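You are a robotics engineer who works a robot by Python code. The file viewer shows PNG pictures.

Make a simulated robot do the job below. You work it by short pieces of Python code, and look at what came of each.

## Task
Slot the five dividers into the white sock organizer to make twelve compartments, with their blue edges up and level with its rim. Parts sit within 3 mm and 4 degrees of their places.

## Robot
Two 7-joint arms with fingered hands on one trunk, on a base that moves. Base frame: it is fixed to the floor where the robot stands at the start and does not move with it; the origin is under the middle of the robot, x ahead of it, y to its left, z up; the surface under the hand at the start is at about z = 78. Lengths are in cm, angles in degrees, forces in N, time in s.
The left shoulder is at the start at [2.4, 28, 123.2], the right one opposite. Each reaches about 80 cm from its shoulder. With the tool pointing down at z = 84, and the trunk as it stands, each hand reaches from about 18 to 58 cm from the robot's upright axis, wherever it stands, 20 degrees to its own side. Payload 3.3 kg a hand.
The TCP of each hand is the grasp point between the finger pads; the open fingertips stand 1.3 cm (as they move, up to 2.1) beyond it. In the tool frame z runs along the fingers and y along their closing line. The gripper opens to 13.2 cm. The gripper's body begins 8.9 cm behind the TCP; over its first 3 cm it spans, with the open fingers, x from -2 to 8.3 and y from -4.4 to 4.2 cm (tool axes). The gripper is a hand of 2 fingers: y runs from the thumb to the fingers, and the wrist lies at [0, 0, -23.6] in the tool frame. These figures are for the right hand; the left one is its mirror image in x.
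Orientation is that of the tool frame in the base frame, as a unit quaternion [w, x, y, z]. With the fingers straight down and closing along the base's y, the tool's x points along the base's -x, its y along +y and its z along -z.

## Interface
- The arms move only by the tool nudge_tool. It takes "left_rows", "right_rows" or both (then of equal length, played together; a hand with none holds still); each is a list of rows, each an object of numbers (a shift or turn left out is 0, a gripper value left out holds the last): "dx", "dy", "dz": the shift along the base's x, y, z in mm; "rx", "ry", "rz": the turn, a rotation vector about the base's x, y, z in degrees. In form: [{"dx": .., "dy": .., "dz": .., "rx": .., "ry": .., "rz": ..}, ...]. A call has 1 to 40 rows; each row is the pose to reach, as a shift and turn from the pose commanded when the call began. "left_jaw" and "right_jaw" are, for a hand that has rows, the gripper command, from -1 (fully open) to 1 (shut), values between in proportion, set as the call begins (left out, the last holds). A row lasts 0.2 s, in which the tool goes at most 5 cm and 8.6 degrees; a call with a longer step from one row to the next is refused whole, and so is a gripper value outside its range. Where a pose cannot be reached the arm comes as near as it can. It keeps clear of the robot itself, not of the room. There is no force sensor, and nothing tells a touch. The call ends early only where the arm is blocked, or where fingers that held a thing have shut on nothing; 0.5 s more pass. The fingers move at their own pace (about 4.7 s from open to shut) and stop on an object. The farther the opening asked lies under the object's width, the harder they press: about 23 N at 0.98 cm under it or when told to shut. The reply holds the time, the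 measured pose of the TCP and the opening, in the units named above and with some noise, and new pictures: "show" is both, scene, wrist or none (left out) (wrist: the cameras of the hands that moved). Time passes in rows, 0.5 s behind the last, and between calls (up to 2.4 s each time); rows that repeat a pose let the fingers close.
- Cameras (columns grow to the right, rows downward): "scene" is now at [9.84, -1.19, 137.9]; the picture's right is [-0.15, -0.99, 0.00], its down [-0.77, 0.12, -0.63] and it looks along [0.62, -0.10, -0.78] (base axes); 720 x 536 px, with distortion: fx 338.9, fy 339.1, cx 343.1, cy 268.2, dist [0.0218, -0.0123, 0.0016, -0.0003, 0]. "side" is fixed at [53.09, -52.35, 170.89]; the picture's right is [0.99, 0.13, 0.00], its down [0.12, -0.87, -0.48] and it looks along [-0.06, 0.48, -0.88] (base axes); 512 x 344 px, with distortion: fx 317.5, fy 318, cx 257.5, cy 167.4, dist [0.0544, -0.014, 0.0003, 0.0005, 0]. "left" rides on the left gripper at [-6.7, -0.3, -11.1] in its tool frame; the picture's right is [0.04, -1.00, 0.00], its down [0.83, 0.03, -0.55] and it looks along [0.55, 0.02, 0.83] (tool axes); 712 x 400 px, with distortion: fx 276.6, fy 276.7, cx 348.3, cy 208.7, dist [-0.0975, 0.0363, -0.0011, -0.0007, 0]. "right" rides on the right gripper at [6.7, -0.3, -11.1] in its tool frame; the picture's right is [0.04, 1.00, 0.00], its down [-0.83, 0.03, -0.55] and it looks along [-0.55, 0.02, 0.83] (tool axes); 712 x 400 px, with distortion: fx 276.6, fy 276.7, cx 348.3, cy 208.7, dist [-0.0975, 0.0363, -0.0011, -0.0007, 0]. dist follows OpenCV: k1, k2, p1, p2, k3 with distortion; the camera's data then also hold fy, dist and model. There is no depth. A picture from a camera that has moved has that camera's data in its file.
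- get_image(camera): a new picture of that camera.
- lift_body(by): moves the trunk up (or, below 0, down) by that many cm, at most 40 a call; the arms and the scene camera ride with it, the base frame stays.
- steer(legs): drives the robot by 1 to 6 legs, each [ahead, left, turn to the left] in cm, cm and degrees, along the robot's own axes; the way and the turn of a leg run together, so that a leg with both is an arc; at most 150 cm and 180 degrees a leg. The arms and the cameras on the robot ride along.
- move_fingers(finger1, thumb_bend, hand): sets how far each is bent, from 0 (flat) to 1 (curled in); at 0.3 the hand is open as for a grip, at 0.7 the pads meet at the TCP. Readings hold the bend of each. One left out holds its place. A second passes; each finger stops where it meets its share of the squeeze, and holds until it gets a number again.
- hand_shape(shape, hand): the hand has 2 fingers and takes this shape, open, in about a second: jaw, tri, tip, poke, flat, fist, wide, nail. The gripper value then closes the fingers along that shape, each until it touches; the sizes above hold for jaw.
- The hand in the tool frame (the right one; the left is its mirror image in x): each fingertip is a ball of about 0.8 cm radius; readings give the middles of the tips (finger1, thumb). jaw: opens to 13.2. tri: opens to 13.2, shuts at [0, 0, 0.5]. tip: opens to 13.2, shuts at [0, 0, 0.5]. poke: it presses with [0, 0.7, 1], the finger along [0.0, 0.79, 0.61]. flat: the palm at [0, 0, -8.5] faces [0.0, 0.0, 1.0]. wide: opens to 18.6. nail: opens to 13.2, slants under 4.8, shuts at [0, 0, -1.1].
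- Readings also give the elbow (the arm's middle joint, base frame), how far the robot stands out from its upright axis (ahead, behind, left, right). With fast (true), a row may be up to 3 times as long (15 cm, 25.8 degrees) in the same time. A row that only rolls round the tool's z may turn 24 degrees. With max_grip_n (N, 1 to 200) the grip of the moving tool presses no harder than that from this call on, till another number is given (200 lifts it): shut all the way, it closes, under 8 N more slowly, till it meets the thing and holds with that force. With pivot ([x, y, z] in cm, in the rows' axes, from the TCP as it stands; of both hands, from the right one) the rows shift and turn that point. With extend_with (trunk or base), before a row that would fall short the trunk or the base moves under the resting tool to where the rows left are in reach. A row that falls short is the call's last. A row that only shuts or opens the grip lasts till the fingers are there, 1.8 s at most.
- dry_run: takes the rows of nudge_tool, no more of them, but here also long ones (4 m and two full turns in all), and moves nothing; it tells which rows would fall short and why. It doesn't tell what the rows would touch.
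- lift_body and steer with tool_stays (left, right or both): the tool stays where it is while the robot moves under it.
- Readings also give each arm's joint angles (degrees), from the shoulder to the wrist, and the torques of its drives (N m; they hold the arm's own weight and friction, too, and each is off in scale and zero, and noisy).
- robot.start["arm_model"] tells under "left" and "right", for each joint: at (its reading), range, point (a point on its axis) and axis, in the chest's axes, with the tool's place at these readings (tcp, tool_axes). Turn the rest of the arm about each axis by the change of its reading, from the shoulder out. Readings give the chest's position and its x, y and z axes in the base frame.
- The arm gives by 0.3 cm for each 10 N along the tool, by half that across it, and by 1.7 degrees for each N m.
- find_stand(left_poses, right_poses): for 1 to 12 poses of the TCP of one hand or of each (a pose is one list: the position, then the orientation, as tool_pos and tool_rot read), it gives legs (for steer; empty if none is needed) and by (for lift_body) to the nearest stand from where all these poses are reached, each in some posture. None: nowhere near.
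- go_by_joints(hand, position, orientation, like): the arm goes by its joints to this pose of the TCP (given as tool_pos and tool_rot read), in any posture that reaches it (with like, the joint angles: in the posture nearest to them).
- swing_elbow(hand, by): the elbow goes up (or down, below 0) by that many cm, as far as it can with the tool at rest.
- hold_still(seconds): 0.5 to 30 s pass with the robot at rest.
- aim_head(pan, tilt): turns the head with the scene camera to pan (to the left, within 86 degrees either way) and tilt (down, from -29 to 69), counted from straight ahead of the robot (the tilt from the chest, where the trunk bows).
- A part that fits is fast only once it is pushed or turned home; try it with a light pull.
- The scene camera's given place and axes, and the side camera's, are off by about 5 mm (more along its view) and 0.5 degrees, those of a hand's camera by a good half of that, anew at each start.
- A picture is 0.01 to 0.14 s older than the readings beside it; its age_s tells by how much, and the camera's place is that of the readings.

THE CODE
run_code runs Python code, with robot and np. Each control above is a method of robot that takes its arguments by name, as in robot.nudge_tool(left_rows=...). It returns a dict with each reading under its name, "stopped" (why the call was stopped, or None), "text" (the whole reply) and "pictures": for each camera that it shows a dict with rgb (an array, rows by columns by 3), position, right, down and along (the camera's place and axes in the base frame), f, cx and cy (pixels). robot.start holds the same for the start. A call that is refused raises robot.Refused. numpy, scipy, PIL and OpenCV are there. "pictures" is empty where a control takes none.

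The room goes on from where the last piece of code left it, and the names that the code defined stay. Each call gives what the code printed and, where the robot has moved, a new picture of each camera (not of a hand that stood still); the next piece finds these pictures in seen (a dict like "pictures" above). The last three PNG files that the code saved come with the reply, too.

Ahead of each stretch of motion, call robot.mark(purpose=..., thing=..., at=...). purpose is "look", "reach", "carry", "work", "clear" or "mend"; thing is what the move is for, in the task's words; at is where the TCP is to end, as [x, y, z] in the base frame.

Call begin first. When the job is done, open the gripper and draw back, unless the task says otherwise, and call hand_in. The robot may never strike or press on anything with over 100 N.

Request:
begin()

```text
The code runs in /workdir/runs/start0.
time: 0.0
left_tool_pos: [37.34, 16.92, 103.17]
left_tool_rot: [0.0, 0.0, 1.0, 0.0]
left_gripper_width: 13.2
left_shape: jaw
left_bend: [0.3, 0.3]
left_fingertips: [[0.04, 7.42, 0.57], [-0.05, -7.51, 0.47]]
left_joint angles: [124.5, 18.6, -113.0, 106.1, -70.1, 27.1, -94.2]
left_joint torques: [12.25, 0.39, 5.04, -1.93, 0.04, -0.05, 0.04]
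left_elbow: [26.81, 34.91, 137.98]
right_tool_pos: [37.44, -16.61, 106.43]
right_tool_rot: [-0.001, 0.0, 1.0, 0.0]
right_gripper_width: 13.2
right_shape: jaw
right_bend: [0.3, 0.3]
right_fingertips: [[0.0, 7.44, 0.61], [0.01, -7.4, 0.4]]
right_joint angles: [129.5, 17.0, -113.4, 103.5, -70.6, 32.9, 84.5]
right_joint torques: [11.62, 0.2, 5.13, -1.39, 0.12, -0.19, 0.07]
right_elbow: [25.46, -34.12, 139.97]
trunk travel left (down, up): [-51.3, 24.8]
robot x, y, heading: [-0.23, 0.32, -0.1]
stands out: [46.4, 28.0, 41.1, 40.3]
chest position: [0.8, -0.04, 123.1]
chest axes: [[0.9998, 0.0, -0.0209], [0.0, 1.0, 0.0], [0.0209, 0.0, 0.9998]]
head pan, tilt: [-8.7, 50.6]
at 0 s; pictures: scene, right, left, side
```

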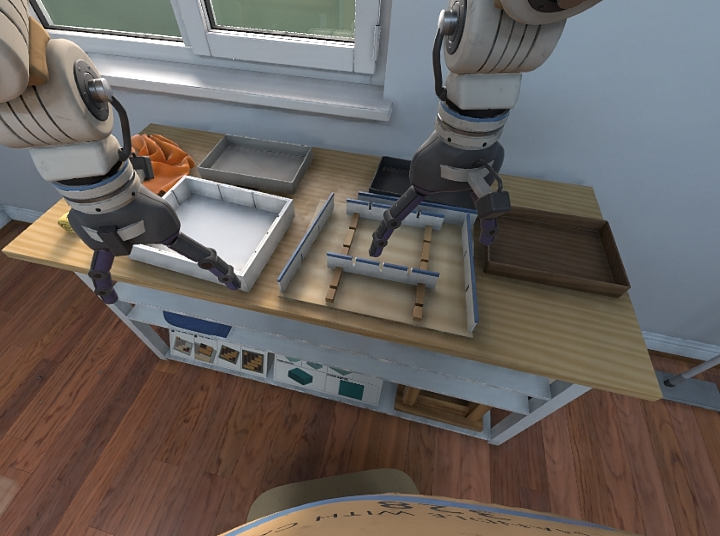

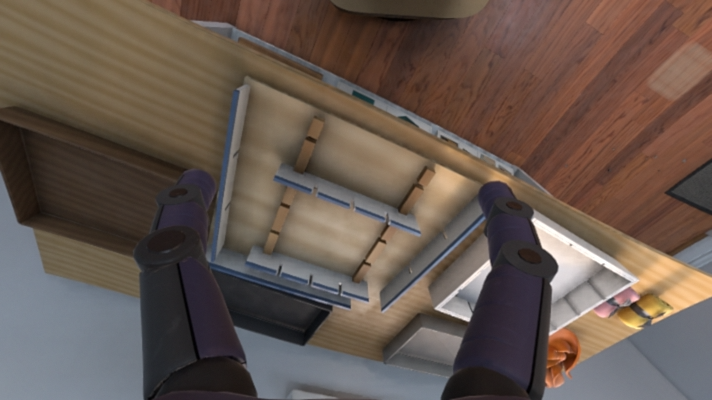

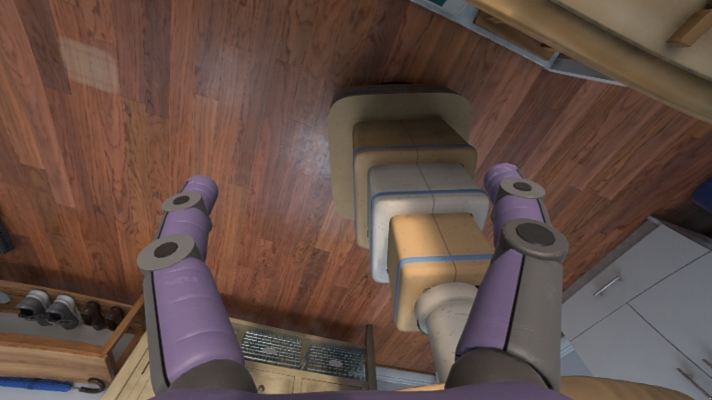

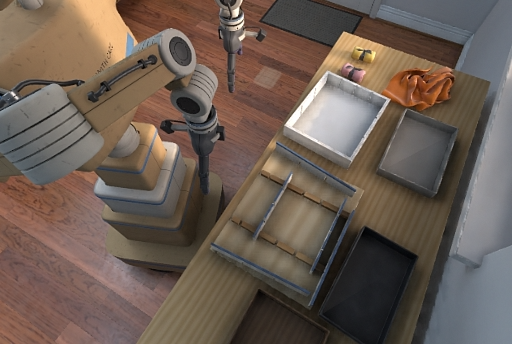

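```python
import numpy as np, cv2
from PIL import Image
print(robot.start.keys())
P=robot.start['pictures']
for k,v in P.items():
    print(k,{a:(b if a!='rgb' else b.shape) for a,b in v.items()})
def crop(p,box,s,name):
    im=Image.fromarray(p['rgb'] if isinstance(p,dict) else p).crop(box)
    im=im.resize((im.width*s,im.height*s),Image.BICUBIC); im.save(name)
crop(P['scene'],(120,150,340,320),6,'a.png')
crop(P['scene'],(260,170,500,350),6,'b.png')
crop(P['side'],(195,55,415,320),5,'c.png')
print(robot.start['arm_model'])
```

```text
dict_keys(['stopped', 'text', 'time', 'left_tool_pos', 'left_tool_rot', 'left_gripper_width', 'left_shape', 'left_bend', 'left_fingertips', 'left_joint angles', 'left_joint torques', 'left_elbow', 'right_tool_pos', 'right_tool_rot', 'right_gripper_width', 'right_shape', 'right_bend', 'right_fingertips', 'right_joint angles', 'right_joint torques', 'right_elbow', 'trunk travel left (down, up)', 'robot x, y, heading', 'stands out', 'chest position', 'chest axes', 'head pan, tilt', 'pictures', 'arm_model'])
scene {'position': array([  9.84,  -1.19, 137.9 ]), 'right': array([-1.518e-01, -9.884e-01,  6.000e-04]), 'down': array([-0.7666,  0.1174, -0.6314]), 'along': array([ 0.624 , -0.0963, -0.7755]), 'f': 338.9, 'cx': 343.1, 'cy': 268.2, 'fy': 339.1, 'dist': array([ 0.0218, -0.0123,  0.0016, -0.0003,  0.    ]), 'model': 'radial', 'age_s': 0.042, 'rgb': (536, 720, 3)}
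right {'position': array([ 30.89, -16.54, 117.46]), 'right': array([-4.030e-02,  9.992e-01,  7.000e-04]), 'down': array([0.8331, 0.0332, 0.5521]), 'along': array([ 0.5517,  0.0228, -0.8338]), 'f': 276.6, 'cx': 348.3, 'cy': 208.7, 'fy': 276.7, 'dist': array([-0.0975,  0.0363, -0.0011, -0.0007,  0.    ]), 'model': 'radial', 'age_s': 0.05, 'rgb': (400, 712, 3)}
left {'position': array([ 43.97,  16.56, 114.25]), 'right': array([-0.0403, -0.9992,  0.0017]), 'down': array([-0.8317,  0.0345,  0.5542]), 'along': array([-0.5539,  0.021 , -0.8324]), 'f': 276.6, 'cx': 348.3, 'cy': 208.7, 'fy': 276.7, 'dist': array([-0.0975,  0.0363, -0.0011, -0.0007,  0.    ]), 'model': 'radial', 'age_s': 0.041, 'rgb': (400, 712, 3)}
side {'position': array([ 53.09, -52.35, 170.89]), 'right': array([0.991 , 0.1339, 0.    ]), 'down': array([ 0.1172, -0.8676, -0.4833]), 'along': array([-0.0647,  0.4789, -0.8755]), 'f': 317.5, 'cx': 257.5, 'cy': 167.4, 'fy': 318.0, 'dist': array([ 0.0544, -0.014 ,  0.0003,  0.0005,  0.    ]), 'model': 'radial', 'age_s': 0.032, 'rgb': (344, 512, 3)}
{'left': {'at': [124.54, 18.6, -113.0, 106.1, -70.12, 27.1, -94.15], 'range': [[-66.0, 170.0], [-23.0, 147.0], [-147.0, 147.0], [2.0, 144.0], [-84.0, 84.0], [-115.0, 115.0], [-172.0, 172.0]], 'point': [[1.52, 21.41, 0.09], [1.52, 28.02, 0.09], [8.32, 30.81, 4.81], [25.51, 34.84, 15.39], [32.54, 16.67, 10.85], [35.91, 16.91, 4.63], [36.04, 16.91, -0.87]], 'axis': [[0.0, -1.0, 0.0], [-0.5702, 0.0, 0.8215], [-0.7786, -0.319, -0.5404], [0.4225, 0.3704, -0.8272], [-0.8767, -0.0645, -0.4766], [-0.0725, 0.9974, -0.0015], [-0.0238, -0.0002, 0.9997]], 'slides': [False, False, False, False, False, False, False], 'tcp': [36.47, 16.91, -19.0], 'tool_axes': [[-0.9997, -0.0001, -0.0238], [-0.0001, 1.0, 0.0002], [0.0238, 0.0002, -0.9997]]},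 'right': {'at': [129.51, 17.02, -113.44, 103.46, -70.62, 32.93, 84.48], 'range': [[-66.0, 170.0], [-23.0, 147.0], [-147.0, 147.0], [2.0, 144.0], [-84.0, 84.0], [-115.0, 115.0], [-172.0, 172.0]], 'point': [[1.52, -21.42, 0.09], [1.52, -28.03, 0.09], [7.95, -30.58, 5.43], [24.24, -34.07, 17.51], [32.05, -16.05, 13.7], [36.02, -16.42, 7.85], [36.15, -16.43, 2.35]], 'axis': [[0.0, -1.0, 0.0], [0.6392, 0.0, -0.7691], [0.7354, -0.2927, 0.6112], [-0.4969, 0.3803, 0.7801], [0.8224, -0.0805, 0.5631], [0.0964, 0.9953, 0.0016], [0.0236, -0.0007, -0.9997]], 'slides': [False, False, False, False, False, False, False], 'tcp': [36.58, -16.44, -15.78], 'tool_axes': [[-0.9997, 0.0002, -0.0236], [0.0002, 1.0, -0.0007], [0.0236, -0.0007, -0.9997]]}}
at 0 s; pictures: a.png, b.png, c.png
```

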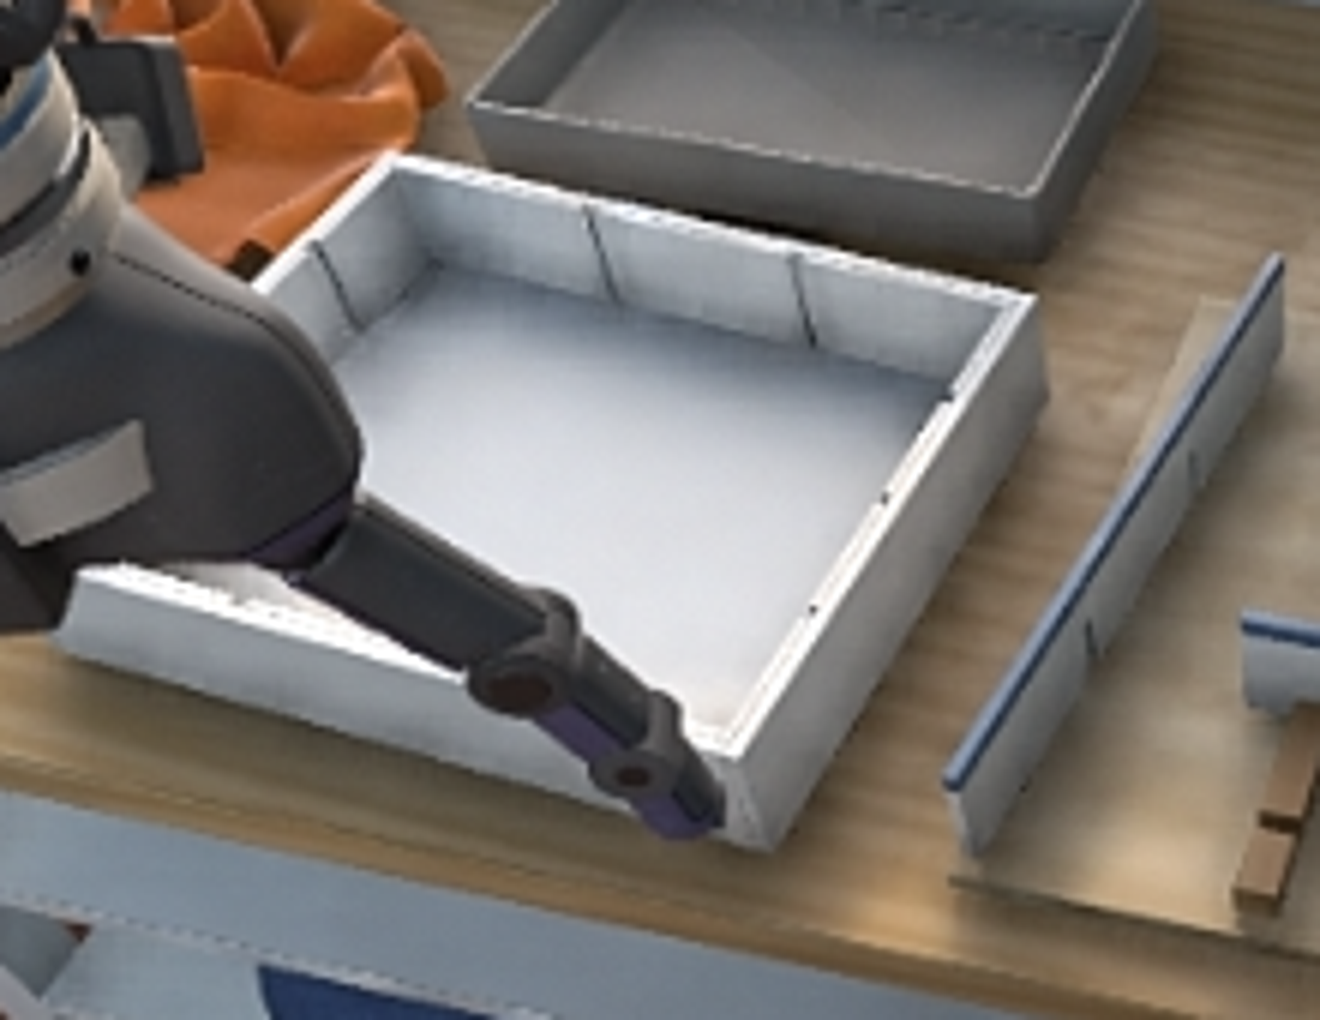

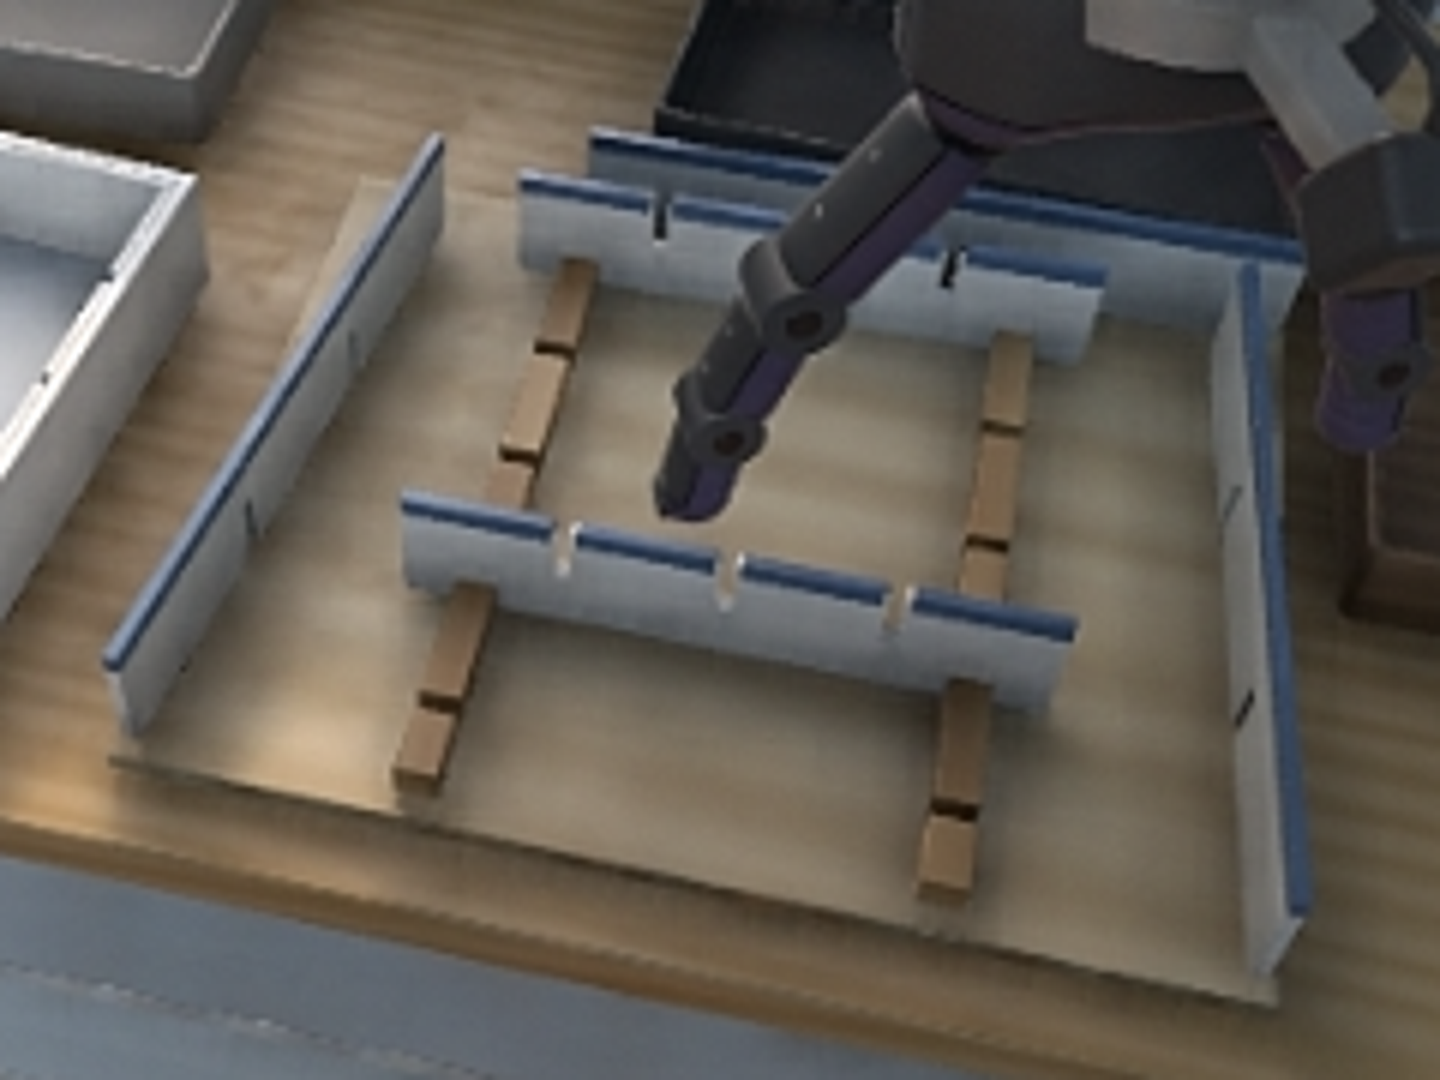

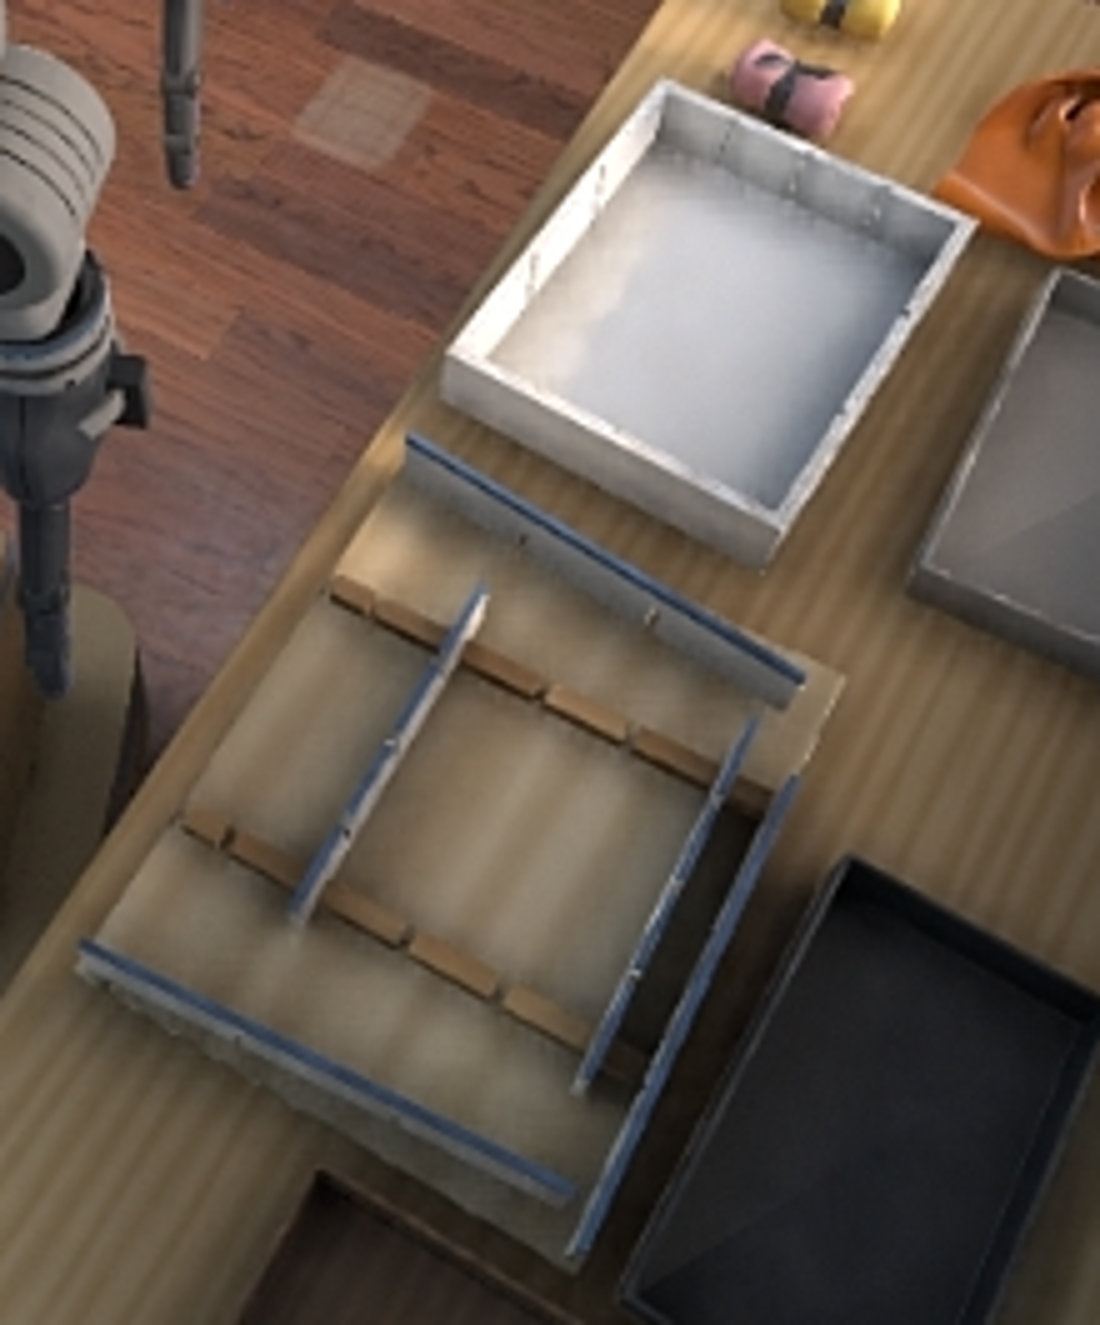

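```python
def KD(p): return np.array([[p['f'],0,p['cx']],[0,p['fy'],p['cy']],[0,0,1.]]),np.array(p['dist'],float)
def Rm(p):
    R=np.array([p['right'],p['down'],p['along']],float)
    u,s,vt=np.linalg.svd(R); return u@vt
def ray(p,uv):
    K,D=KD(p)
    n=cv2.undistortPointsIter(np.array([[uv]],float),K,D,None,None,(3,100,1e-10))[0,0]
    d=Rm(p).T@np.array([n[0],n[1],1]); return np.array(p['position'],float),d/np.linalg.norm(d)
def proj(p,X):
    K,D=KD(p); X=np.atleast_2d(np.array(X,float))
    Xc=(X-p['position'])@Rm(p).T
    return cv2.projectPoints(Xc,np.zeros(3),np.zeros(3),K,D)[0][:,0]
def onz(p,uv,z):
    o,d=ray(p,uv); return o+d*(z-o[2])/d[2]
def tri(*obs):
    A=np.zeros((3,3));b=np.zeros(3);rs=[]
    for p,uv in obs:
        o,d=ray(p,uv);M=np.eye(3)-np.outer(d,d);A+=M;b+=M@o;rs.append((o,M))
    X=np.linalg.solve(A,b)
    return X,[float(np.linalg.norm(M@(X-o))) for o,M in rs]
def cc(box,s): return lambda x,y:(box[0]+(x+.5)/s-.5,box[1]+(y+.5)/s-.5)
A=cc((120,150),6);B=cc((260,170),6);C=cc((195,55),5)
np.set_printoptions(precision=2,suppress=True,linewidth=150)
sc,sd=P['scene'],P['side']
pts={'box far left':(A(390,150),C(978,220)),'box far right':(A(1037,297),C(783,530)),'box near right':(A(737,757),C(445,352)),'box near left':(A(78,570),C(665,80)),
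'box near right bottom':(A(770,852),C(442,398)),
'L near':(B(113,660),C(408,438)),'L far':(B(437,137),C(803,680)),
'S1 left':(B(403,497),C(482,590)),'S1 right':(B(1076,625),C(296,915)),
'S2 left':(B(521,175),C(754,720)),'S2 right':(B(1107,272),C(581,1085)),
'B left':(B(592,133),C(795,775)),'B right':(B(1303,248),C(572,1252)),
'R near':(B(1300,908),C(83,945)),'R far':(B(1249,266),C(571,1192)),
'board nl':(B(110,760),C(400,465))}
for k,(a,b) in pts.items():
    X,e=tri((sc,a),(sd,b)); print(k,X,np.round(e,2))
crop(P['right'],(190,60,500,330),5,'a.png')
crop(P['right'],(420,190,660,370),5,'b.png')
```

```text
box far left [88.54 27.52 85.45] [0.16 0.16]
box far right [75.34  0.99 85.05] [0.08 0.08]
box near right [53.29 11.96 85.05] [0.22 0.22]
box near left [66.38 36.39 85.36] [1.14 1.14]
box near right bottom [53.46 12.11 79.5 ] [0.18 0.18]
L near [51.57  5.07 84.67] [0.2 0.2]
L far [76.56 -8.97 84.83] [0.2 0.2]
S1 left [57.32 -5.26 84.5 ] [0.28 0.28]
S1 right [ 48.73 -26.9   84.01] [0.15 0.15]
S2 left [ 73.69 -11.98  84.83] [0.17 0.17]
S2 right [ 64.92 -33.75  84.36] [0.32 0.32]
B left [ 75.92 -15.21  84.88] [0.07 0.07]
B right [ 64.9  -41.75  84.49] [0.4 0.4]
R near [ 37.33 -30.08  83.87] [0.15 0.15]
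R far [ 64.53 -39.17  84.41] [0.14 0.14]
board nl [51.14  5.96 79.81] [0.12 0.12]
at 0 s; pictures: a.png, b.png
```

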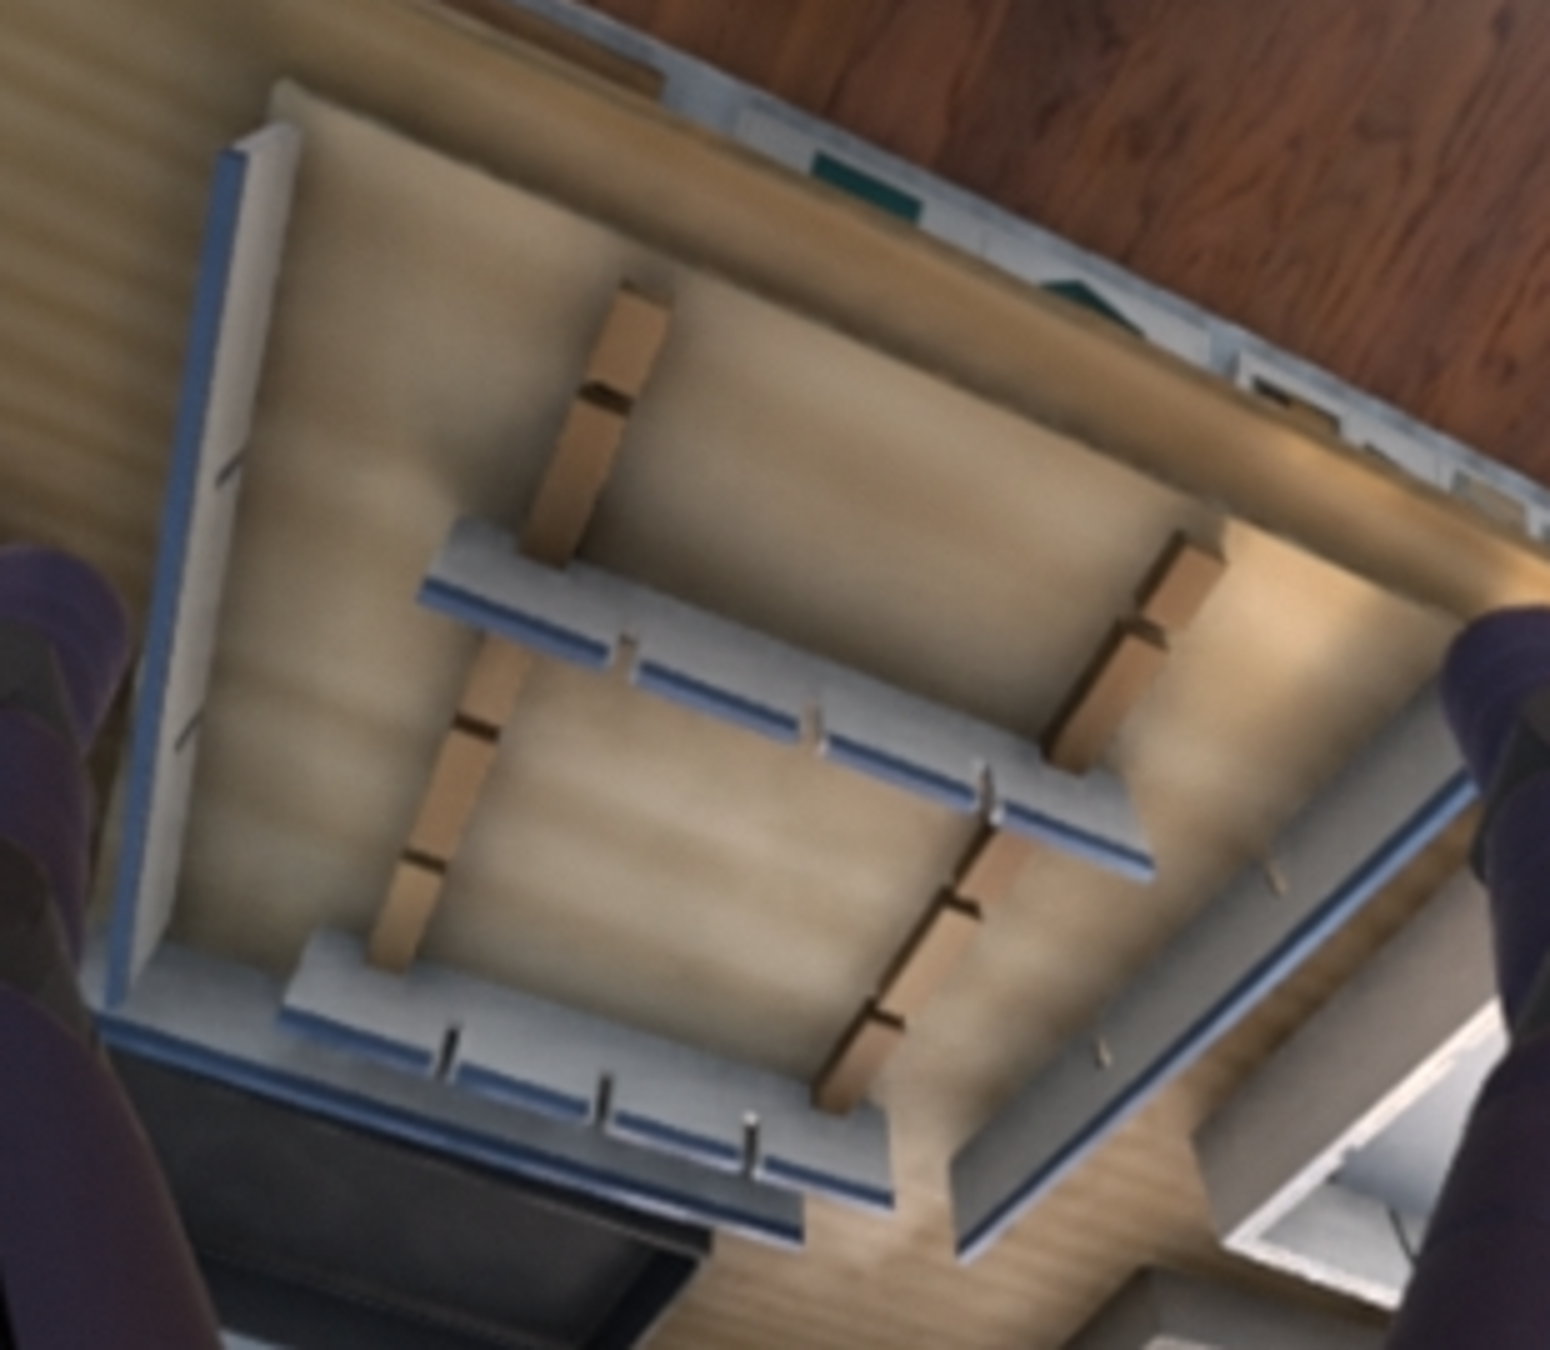

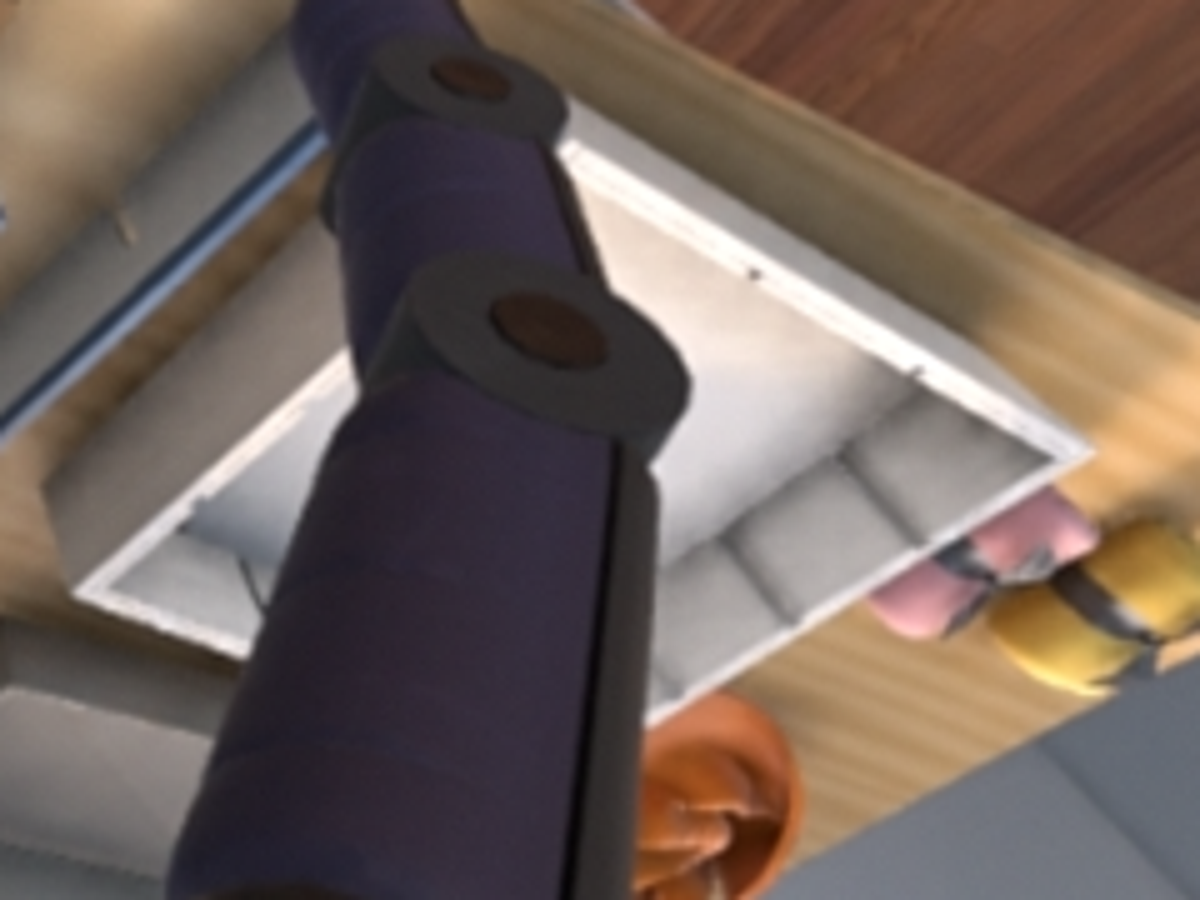

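```python
from scipy.spatial.transform import Rotation as Ro
R0=np.diag([-1.,1,-1])
def Rz(a): return Ro.from_euler('z',a,degrees=True).as_matrix()
def Ry(a): return Ro.from_euler('y',a,degrees=True).as_matrix()
def Rx(a): return Ro.from_euler('x',a,degrees=True).as_matrix()
def quat(R):
    q=Ro.from_matrix(R).as_quat(); return [float(q[3]),float(q[0]),float(q[1]),float(q[2])]
def q2R(q): return Ro.from_quat([q[1],q[2],q[3],q[0]]).as_matrix()
def pose(x,y,z,yaw): return [x,y,z]+quat(Rz(yaw)@R0)
PS={'S1':pose(53,-16.1,83,68),'S2':pose(69.3,-22.9,83,68),'B':pose(70.4,-28.5,83,68),'L':pose(64,-2,83,-29),'R':pose(50.9,-34.6,83,-18),
'bs1':pose(73,24,84,-26),'bs2':pose(68.8,15.4,84,-26),'bl1':pose(76,17,84,64),'bl3':pose(65.7,22.3,84,64),'blh':pose(76,17,93,64)}
for ks in [list(PS),['S1','S2','B','L','R'],['bs1','bs2','bl1','bl3','blh'],['B'],['S1','bs1']]:
    r=robot.find_stand(right_poses=[PS[k] for k in ks]); print(ks,r['text'] if r else r)
r=robot.find_stand(left_poses=[PS[k] for k in PS]); print(r['text'] if r else r)
# base front and furniture front
for z in (0,15,25,30): print(z,onz(sc,(330,475),z),onz(sc,(400,470),z),onz(P['left'],(400,90),z))
print('table edge',onz(sc,(3,250),78.5),onz(sc,(661,395),78.5),'legs',onz(sc,(495,445),0),onz(sc,(165,361),0))
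```

```text
['S1', 'S2', 'B', 'L', 'R', 'bs1', 'bs2', 'bl1', 'bl3', 'blh'] legs: [[30.0, 22.5, 0.0], [0.0, 0.0, 15.0]]
by: 0.0
['S1', 'S2', 'B', 'L', 'R'] legs: [[22.5, 7.5, 0.0]]
by: -20.0
['bs1', 'bs2', 'bl1', 'bl3', 'blh'] legs: [[30.0, 30.0, 0.0], [0.0, 0.0, 15.0]]
by: 0.0
['B'] legs: [[22.5, 7.5, 0.0]]
by: -20.0
['S1', 'bs1'] legs: [[30.0, 30.0, 0.0]]
by: -20.0
legs: [[15.0, -15.0, 0.0], [0.0, 0.0, -60.0]]
by: 0.0
0 [29.7   0.29  0.  ] [ 27.47 -24.24   0.  ] [22.93 -3.09  0.  ]
15 [27.54  0.13 15.  ] [ 25.55 -21.73  15.  ] [25.7  -0.51 15.  ]
25 [26.1   0.02 25.  ] [ 24.27 -20.06  25.  ] [27.54  1.21 25.  ]
30 [25.38 -0.03 30.  ] [ 23.63 -19.22  30.  ] [28.46  2.07 30.  ]
table edge [75.26 69.23 78.5 ] [ 21.65 -58.44  78.5 ] legs [ 29.99 -60.68   0.  ] [81.97 64.5   0.  ]
at 0 s; pictures: scene, side
```

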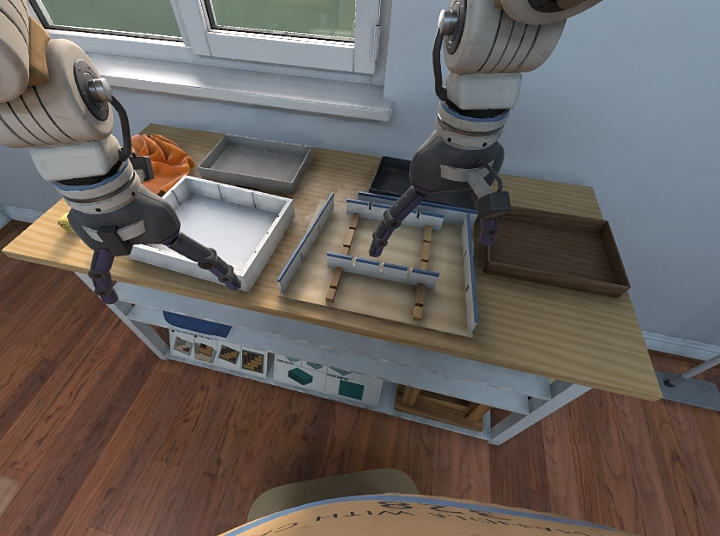

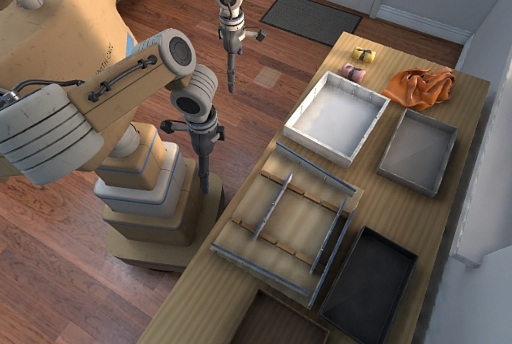

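```python
from scipy.optimize import least_squares
AM=robot.start['arm_model']
def fk(side,q,full=False):
    m=AM[side];R=np.eye(3);t=np.zeros(3);pts=[]
    for i in range(7):
        a=np.array(m['axis'][i]);a=a/np.linalg.norm(a);p=np.array(m['point'][i])
        pts.append(R@p+t)
        Ri=cv2.Rodrigues(a*np.radians(q[i]-m['at'][i]))[0]
        t=R@(p-Ri@p)+t;R=R@Ri
    out=R@np.array(m['tcp'])+t,R@np.array(m['tool_axes']).T
    return out+(pts,) if full else out
def ik(side,p,R,q0):
    rg=np.array(AM[side]['range'])
    def f(q):
        a,b=fk(side,q);return np.r_[a-p,30*Ro.from_matrix(b@R.T).as_rotvec(),0.002*(q-q0)]
    s=least_squares(f,q0,bounds=(rg[:,0]+3,rg[:,1]-3),max_nfev=60);return s.x,np.linalg.norm(s.fun[:6])
Rc=np.array(robot.start['chest axes']).T
q0=np.array(AM['right']['at'])
for e in (2,20,40,60,80):
    q=q0.copy();q[3]=e;a,b,pt=fk('right',q,True);print(e,np.linalg.norm(pt[5]-pt[1]))
U=np.array([.922,-.387,0]);V=np.array([.387,.922,0])
for (u,v,h,dz) in [(20,35,-22.8,-10),(15,35,0,-10),(15,35,0,0),(15,42,0,-8),(17,38,-10,-8)]:
    base=u*U+v*V;print('stand',base,h,dz)
    for k,ps in PS.items():
        Rw=Rz(h)@Rc;c=base+Rz(h)@np.array([1,-.3,123.1+dz])
        q,e=ik('right',Rw.T@(np.array(ps[:3])-c),Rw.T@q2R(ps[3:]),np.array([100,20,-90,70,-50,60,0.]))
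        print('  ',k,q.round(0),round(e,2))
crop(P['left'],(300,60,520,260),4,'a.png')
```

```text
2 51.804469668531254
20 51.9301604872893
40 50.62302319376695
60 47.83687173032589
80 43.66756888101803
stand [31.98 24.53  0.  ] -22.8 -10
   S1 [ 109.   42. -116.  116.  -72.    7.  -19.] 0.0
   S2 [ 106.   10. -144.   51.  -55.   42.  -43.] 0.0
   B [  97.    7. -144.   26.  -64.   49.  -62.] 1.44
   L [ 101.    9. -106.   88.  -76.   11.   86.] 0.0
   R [ 107.   55. -117.   81.  -78.   11.   20.] 0.0
   bs1 [ 97. -20. -96.  64. -73.   7.  89.] 8.66
   bs2 [ 98. -20. -99.  61. -81.  11.  85.] 2.15
   bl1 [ 100.  -20. -104.   54.  -72.   15.  -10.] 6.66
   bl3 [ 97. -20. -94.  74. -79.   7.   8.] 4.76
   blh [ 118.  -20. -113.   60.  -63.   35.    0.] 6.73
stand [27.38 26.47  0.  ] 0 -10
   S1 [ 124.   76. -128.  131.  -81.    2.  -16.] 0.0
   S2 [ 114.   50. -135.   75.  -68.   21.  -45.] 0.0
   B [ 112.   46. -144.   57.  -63.   32.  -56.] 0.0
   L [ 103.   40. -107.  110.  -78.    6.   98.] 0.0
   R [ 22.  98. -30.  94. -81.   7.  19.] 0.01
   bs1 [ 107.  -20. -130.   50.  -61.   40.  102.] 0.26
   bs2 [ 101.    6. -104.   80.  -79.   12.  101.] 0.0
   bl1 [ 106.  -11. -131.   50.  -63.   39.    2.] 0.0
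   bl3 [ 107.   -7. -112.   81.  -69.   19.   24.] 0.0
   blh [ 118.  -13. -136.   51.  -63.   53.    2.] 0.0
stand [27.38 26.47  0.  ] 0 0
   S1 [  89.   74. -114.  120.  -67.  -13.  -24.] 0.0
   S2 [  98.   47. -136.   68.  -53.   18.  -43.] 0.0
   B [  95.   43. -144.   51.  -48.   32.  -49.] 0.0
   L [  88.   38. -109.  101.  -70.   -7.   91.] 0.0
   R [  84.   89. -107.   87.  -65.    1.   16.] 0.0
   bs1 [  91.  -20. -130.   43.  -59.   28.   97.] 1.02
   bs2 [  87.    4. -106.   72.  -73.    1.   95.] 0.0
   bl1 [  91.  -15. -139.   40.  -54.   36.    3.] 0.0
   bl3 [  93.   -9. -118.   73.  -63.   10.   20.] 0.0
   blh [ 104.  -12. -131.   50.  -62.   38.    2.] 0.0
stand [30.08 32.92  0.  ] 0 -8
   S1 [ 135.   86. -144.  121.  -81.   -2.  -34.] 1.6
   S2 [ 113.   56. -139.   69.  -65.   22.  -56.] 0.0
   B [ 104.   49. -144.   43.  -63.   37.  -69.] 0.0
   L [ 101.   54. -109.  115.  -78.    1.   89.] 0.0
   R [ 46.  95. -55.  75. -81.   6.  -1.] 0.01
   bs1 [  98.   -0. -105.   69.  -79.   12.   96.] 0.0
   bs2 [ 100.   20. -105.   98.  -77.    7.  104.] 0.0
   bl1 [ 105.    7. -121.   72.  -66.   22.    3.] 0.0
   bl3 [ 105.    7. -111.  100.  -69.   10.   29.] 0.0
   blh [ 116.    6. -120.   73.  -72.   32.    1.] 0.0
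stand [30.38 28.46  0.  ] -10 -8
   S1 [ 103.   67. -110.  122.  -80.   -0.  -24.] 0.0
   S2 [ 108.   34. -141.   64.  -58.   30.  -46.] 0.0
   B [  99.   29. -144.   36.  -62.   44.  -63.] 0.01
   L [ 100.   31. -108.  103.  -76.    5.   90.] 0.0
   R [ 108.   77. -116.   82.  -81.    5.   12.] 0.0
   bs1 [  98.  -20. -110.   50.  -74.   19.   88.] 2.15
   bs2 [  98.   -3. -104.   75.  -78.   11.   94.] 0.0
   bl1 [ 104.  -20. -136.   49.  -55.   41.    3.] 0.44
   bl3 [ 105.  -14. -113.   78.  -66.   19.   20.] 0.0
   blh [ 119.  -20. -140.   55.  -48.   54.   10.] 0.38
at 0 s; pictures: a.png
```

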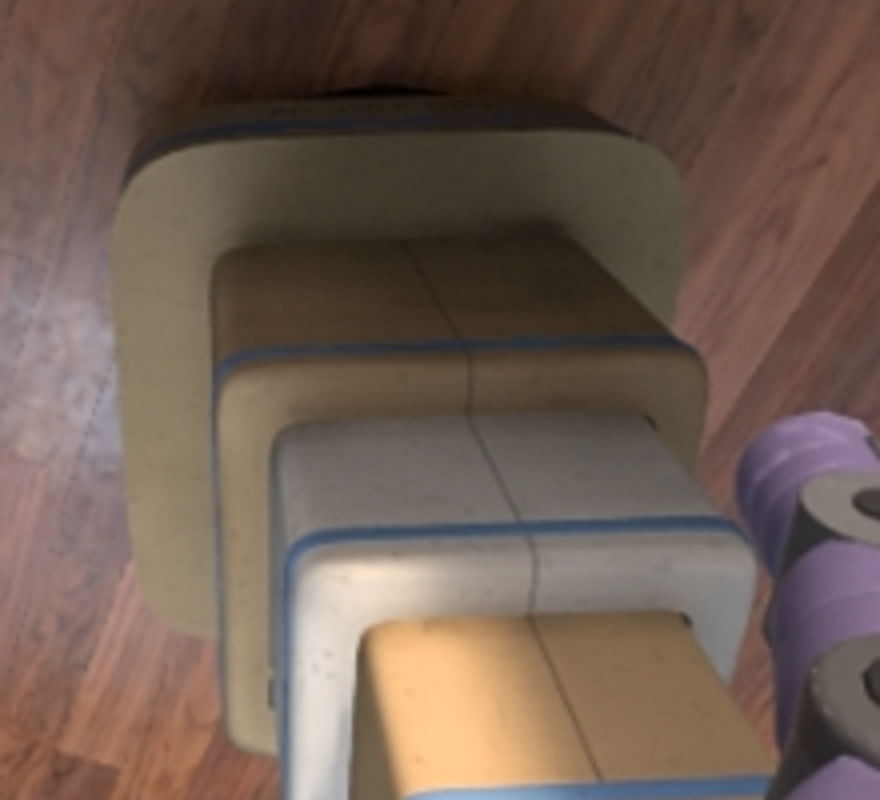

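```python
robot.mark(purpose='reach',thing='first short divider',at=[66.7,14.4,106.4])
r=robot.steer(legs=[[29.3,31.0,0]]);print(r['text'])
r=robot.aim_head(pan=-35,tilt=52);print(r['text'])
```

```text
time: 3.1
left_tool_pos: [66.72, 47.85, 103.06]
left_tool_rot: [-0.002, 0.004, 1.0, 0.0]
left_gripper_width: 13.2
left_shape: jaw
left_bend: [0.3, 0.3]
left_fingertips: [[0.04, 7.42, 0.57], [-0.05, -7.51, 0.47]]
left_joint angles: [124.5, 18.6, -113.1, 105.9, -70.1, 27.2, -94.3]
left_joint torques: [12.27, 0.38, 5.03, -1.35, 0.07, -0.09, 0.07]
left_elbow: [56.06, 66.07, 137.92]
right_tool_pos: [66.53, 14.7, 106.36]
right_tool_rot: [-0.002, 0.003, 1.0, 0.001]
right_gripper_width: 13.2
right_shape: jaw
right_bend: [0.3, 0.3]
right_fingertips: [[0.0, 7.44, 0.61], [0.01, -7.4, 0.4]]
right_joint angles: [129.5, 16.9, -113.5, 103.3, -70.6, 33.0, 84.4]
right_joint torques: [11.52, 0.15, 5.29, -1.13, 0.15, -0.23, 0.11]
right_elbow: [54.38, -3.31, 140.24]
trunk travel left (down, up): [-51.3, 24.8]
robot x, y, heading: [29.04, 31.33, 0.0]
stands out: [46.5, 30.4, 41.1, 40.2]
chest position: [29.96, 31.3, 123.04]
chest axes: [[0.9998, -0.0069, -0.0211], [0.0069, 1.0, -0.0002], [0.0211, 0.0001, 0.9998]]
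head pan, tilt: [-8.7, 50.6]
time: 4.5
left_tool_pos: [66.67, 47.81, 103.09]
left_tool_rot: [-0.001, 0.004, 1.0, 0.0]
left_gripper_width: 13.2
left_shape: jaw
left_bend: [0.3, 0.3]
left_fingertips: [[0.04, 7.42, 0.57], [-0.05, -7.51, 0.47]]
left_joint angles: [124.5, 18.6, -113.0, 106.0, -70.1, 27.2, -94.3]
left_joint torques: [12.41, 0.41, 5.0, -1.73, 0.04, -0.06, 0.02]
left_elbow: [55.86, 66.06, 138.11]
right_tool_pos: [66.5, 14.66, 106.27]
right_tool_rot: [-0.001, 0.003, 1.0, 0.001]
right_gripper_width: 13.2
right_shape: jaw
right_bend: [0.3, 0.3]
right_fingertips: [[0.0, 7.44, 0.61], [0.01, -7.4, 0.4]]
right_joint angles: [129.5, 16.9, -113.4, 103.3, -70.6, 33.0, 84.4]
right_joint torques: [11.46, 0.17, 5.12, -1.28, 0.15, -0.17, 0.08]
right_elbow: [54.17, -2.92, 140.29]
trunk travel left (down, up): [-51.3, 24.8]
robot x, y, heading: [29.02, 31.31, 0.0]
stands out: [46.5, 30.4, 41.1, 40.2]
chest position: [30.0, 31.25, 123.07]
chest axes: [[0.9998, -0.007, -0.0209], [0.007, 1.0, 0.0], [0.0209, -0.0001, 0.9998]]
head pan, tilt: [-35.1, 52.0]
at 4 s; pictures: scene, right, left, side
```

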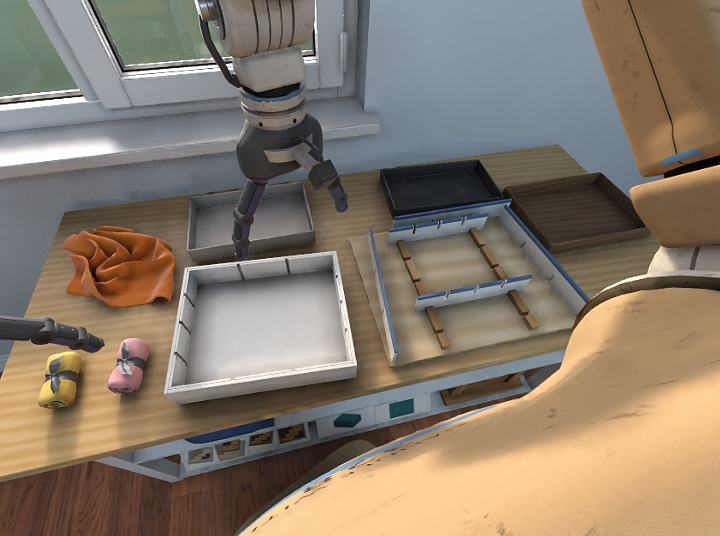

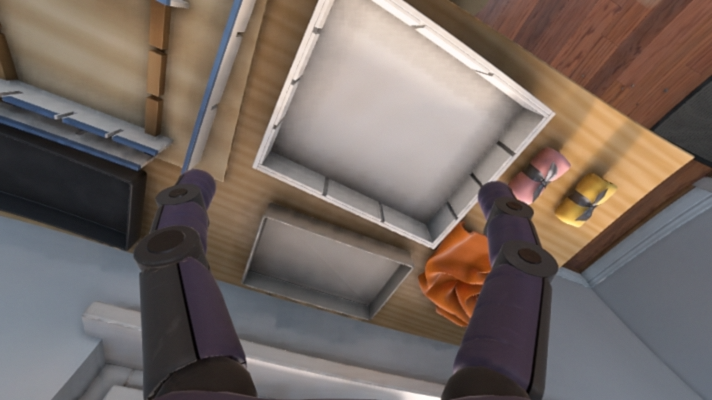

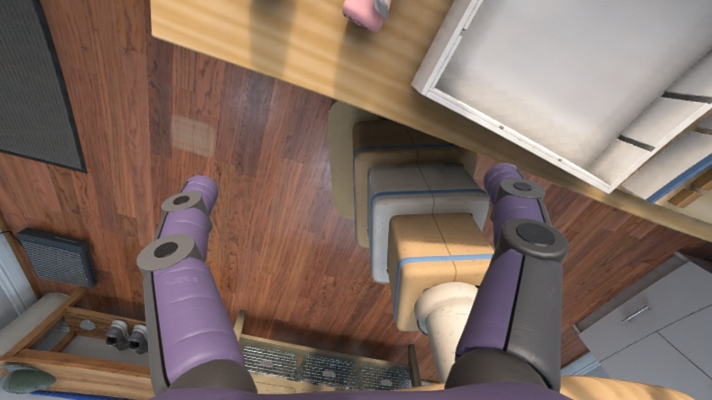

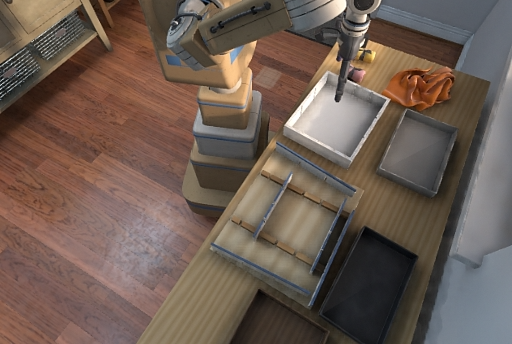

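```python
def snap(cam,n=4):
    ps=[];rs=[]
    for i in range(n):
        r=robot.get_image(camera=cam);ps.append(r['pictures'][cam]);rs.append(r)
    p=dict(ps[0]);p['f32']=np.mean([q['rgb'].astype(np.float32) for q in ps],0);p['rgb']=p['f32'].round().astype(np.uint8)
    for k in ('position','right','down','along'): p[k]=np.mean([q[k] for q in ps],0)
    p['sd']=np.std([q['position'] for q in ps],0)
    if 'right_tool_pos' in rs[0]:
        p['tp']=np.mean([r['right_tool_pos'] for r in rs],0)
        p['tR']=Ro.from_matrix([q2R(r['right_tool_rot']) for r in rs]).mean().as_matrix()
    p['r']=rs[-1];p['cam']=cam
    return p
V1={c:snap(c) for c in ('scene','right','left','side')}
for c,p in V1.items(): print(c,p['position'],p['sd'],p.get('tp'))
print(V1['right']['r']['text'])
crop(V1['scene'],(155,240,375,410),7,'a.png')
crop(V1['right'],(240,0,570,260),5,'b.png')
crop(V1['left'],(400,0,712,220),5,'c.png')
```

```text
scene [ 37.49  26.71 137.72] [0. 0. 0.] None
right [ 59.83  14.44 117.43] [0. 0. 0.] None
left [ 73.29  47.37 114.36] [0. 0. 0.] None
side [ 53.09 -52.35 170.89] [0. 0. 0.] None
taken
at 4 s; pictures: a.png, b.png, c.png
```

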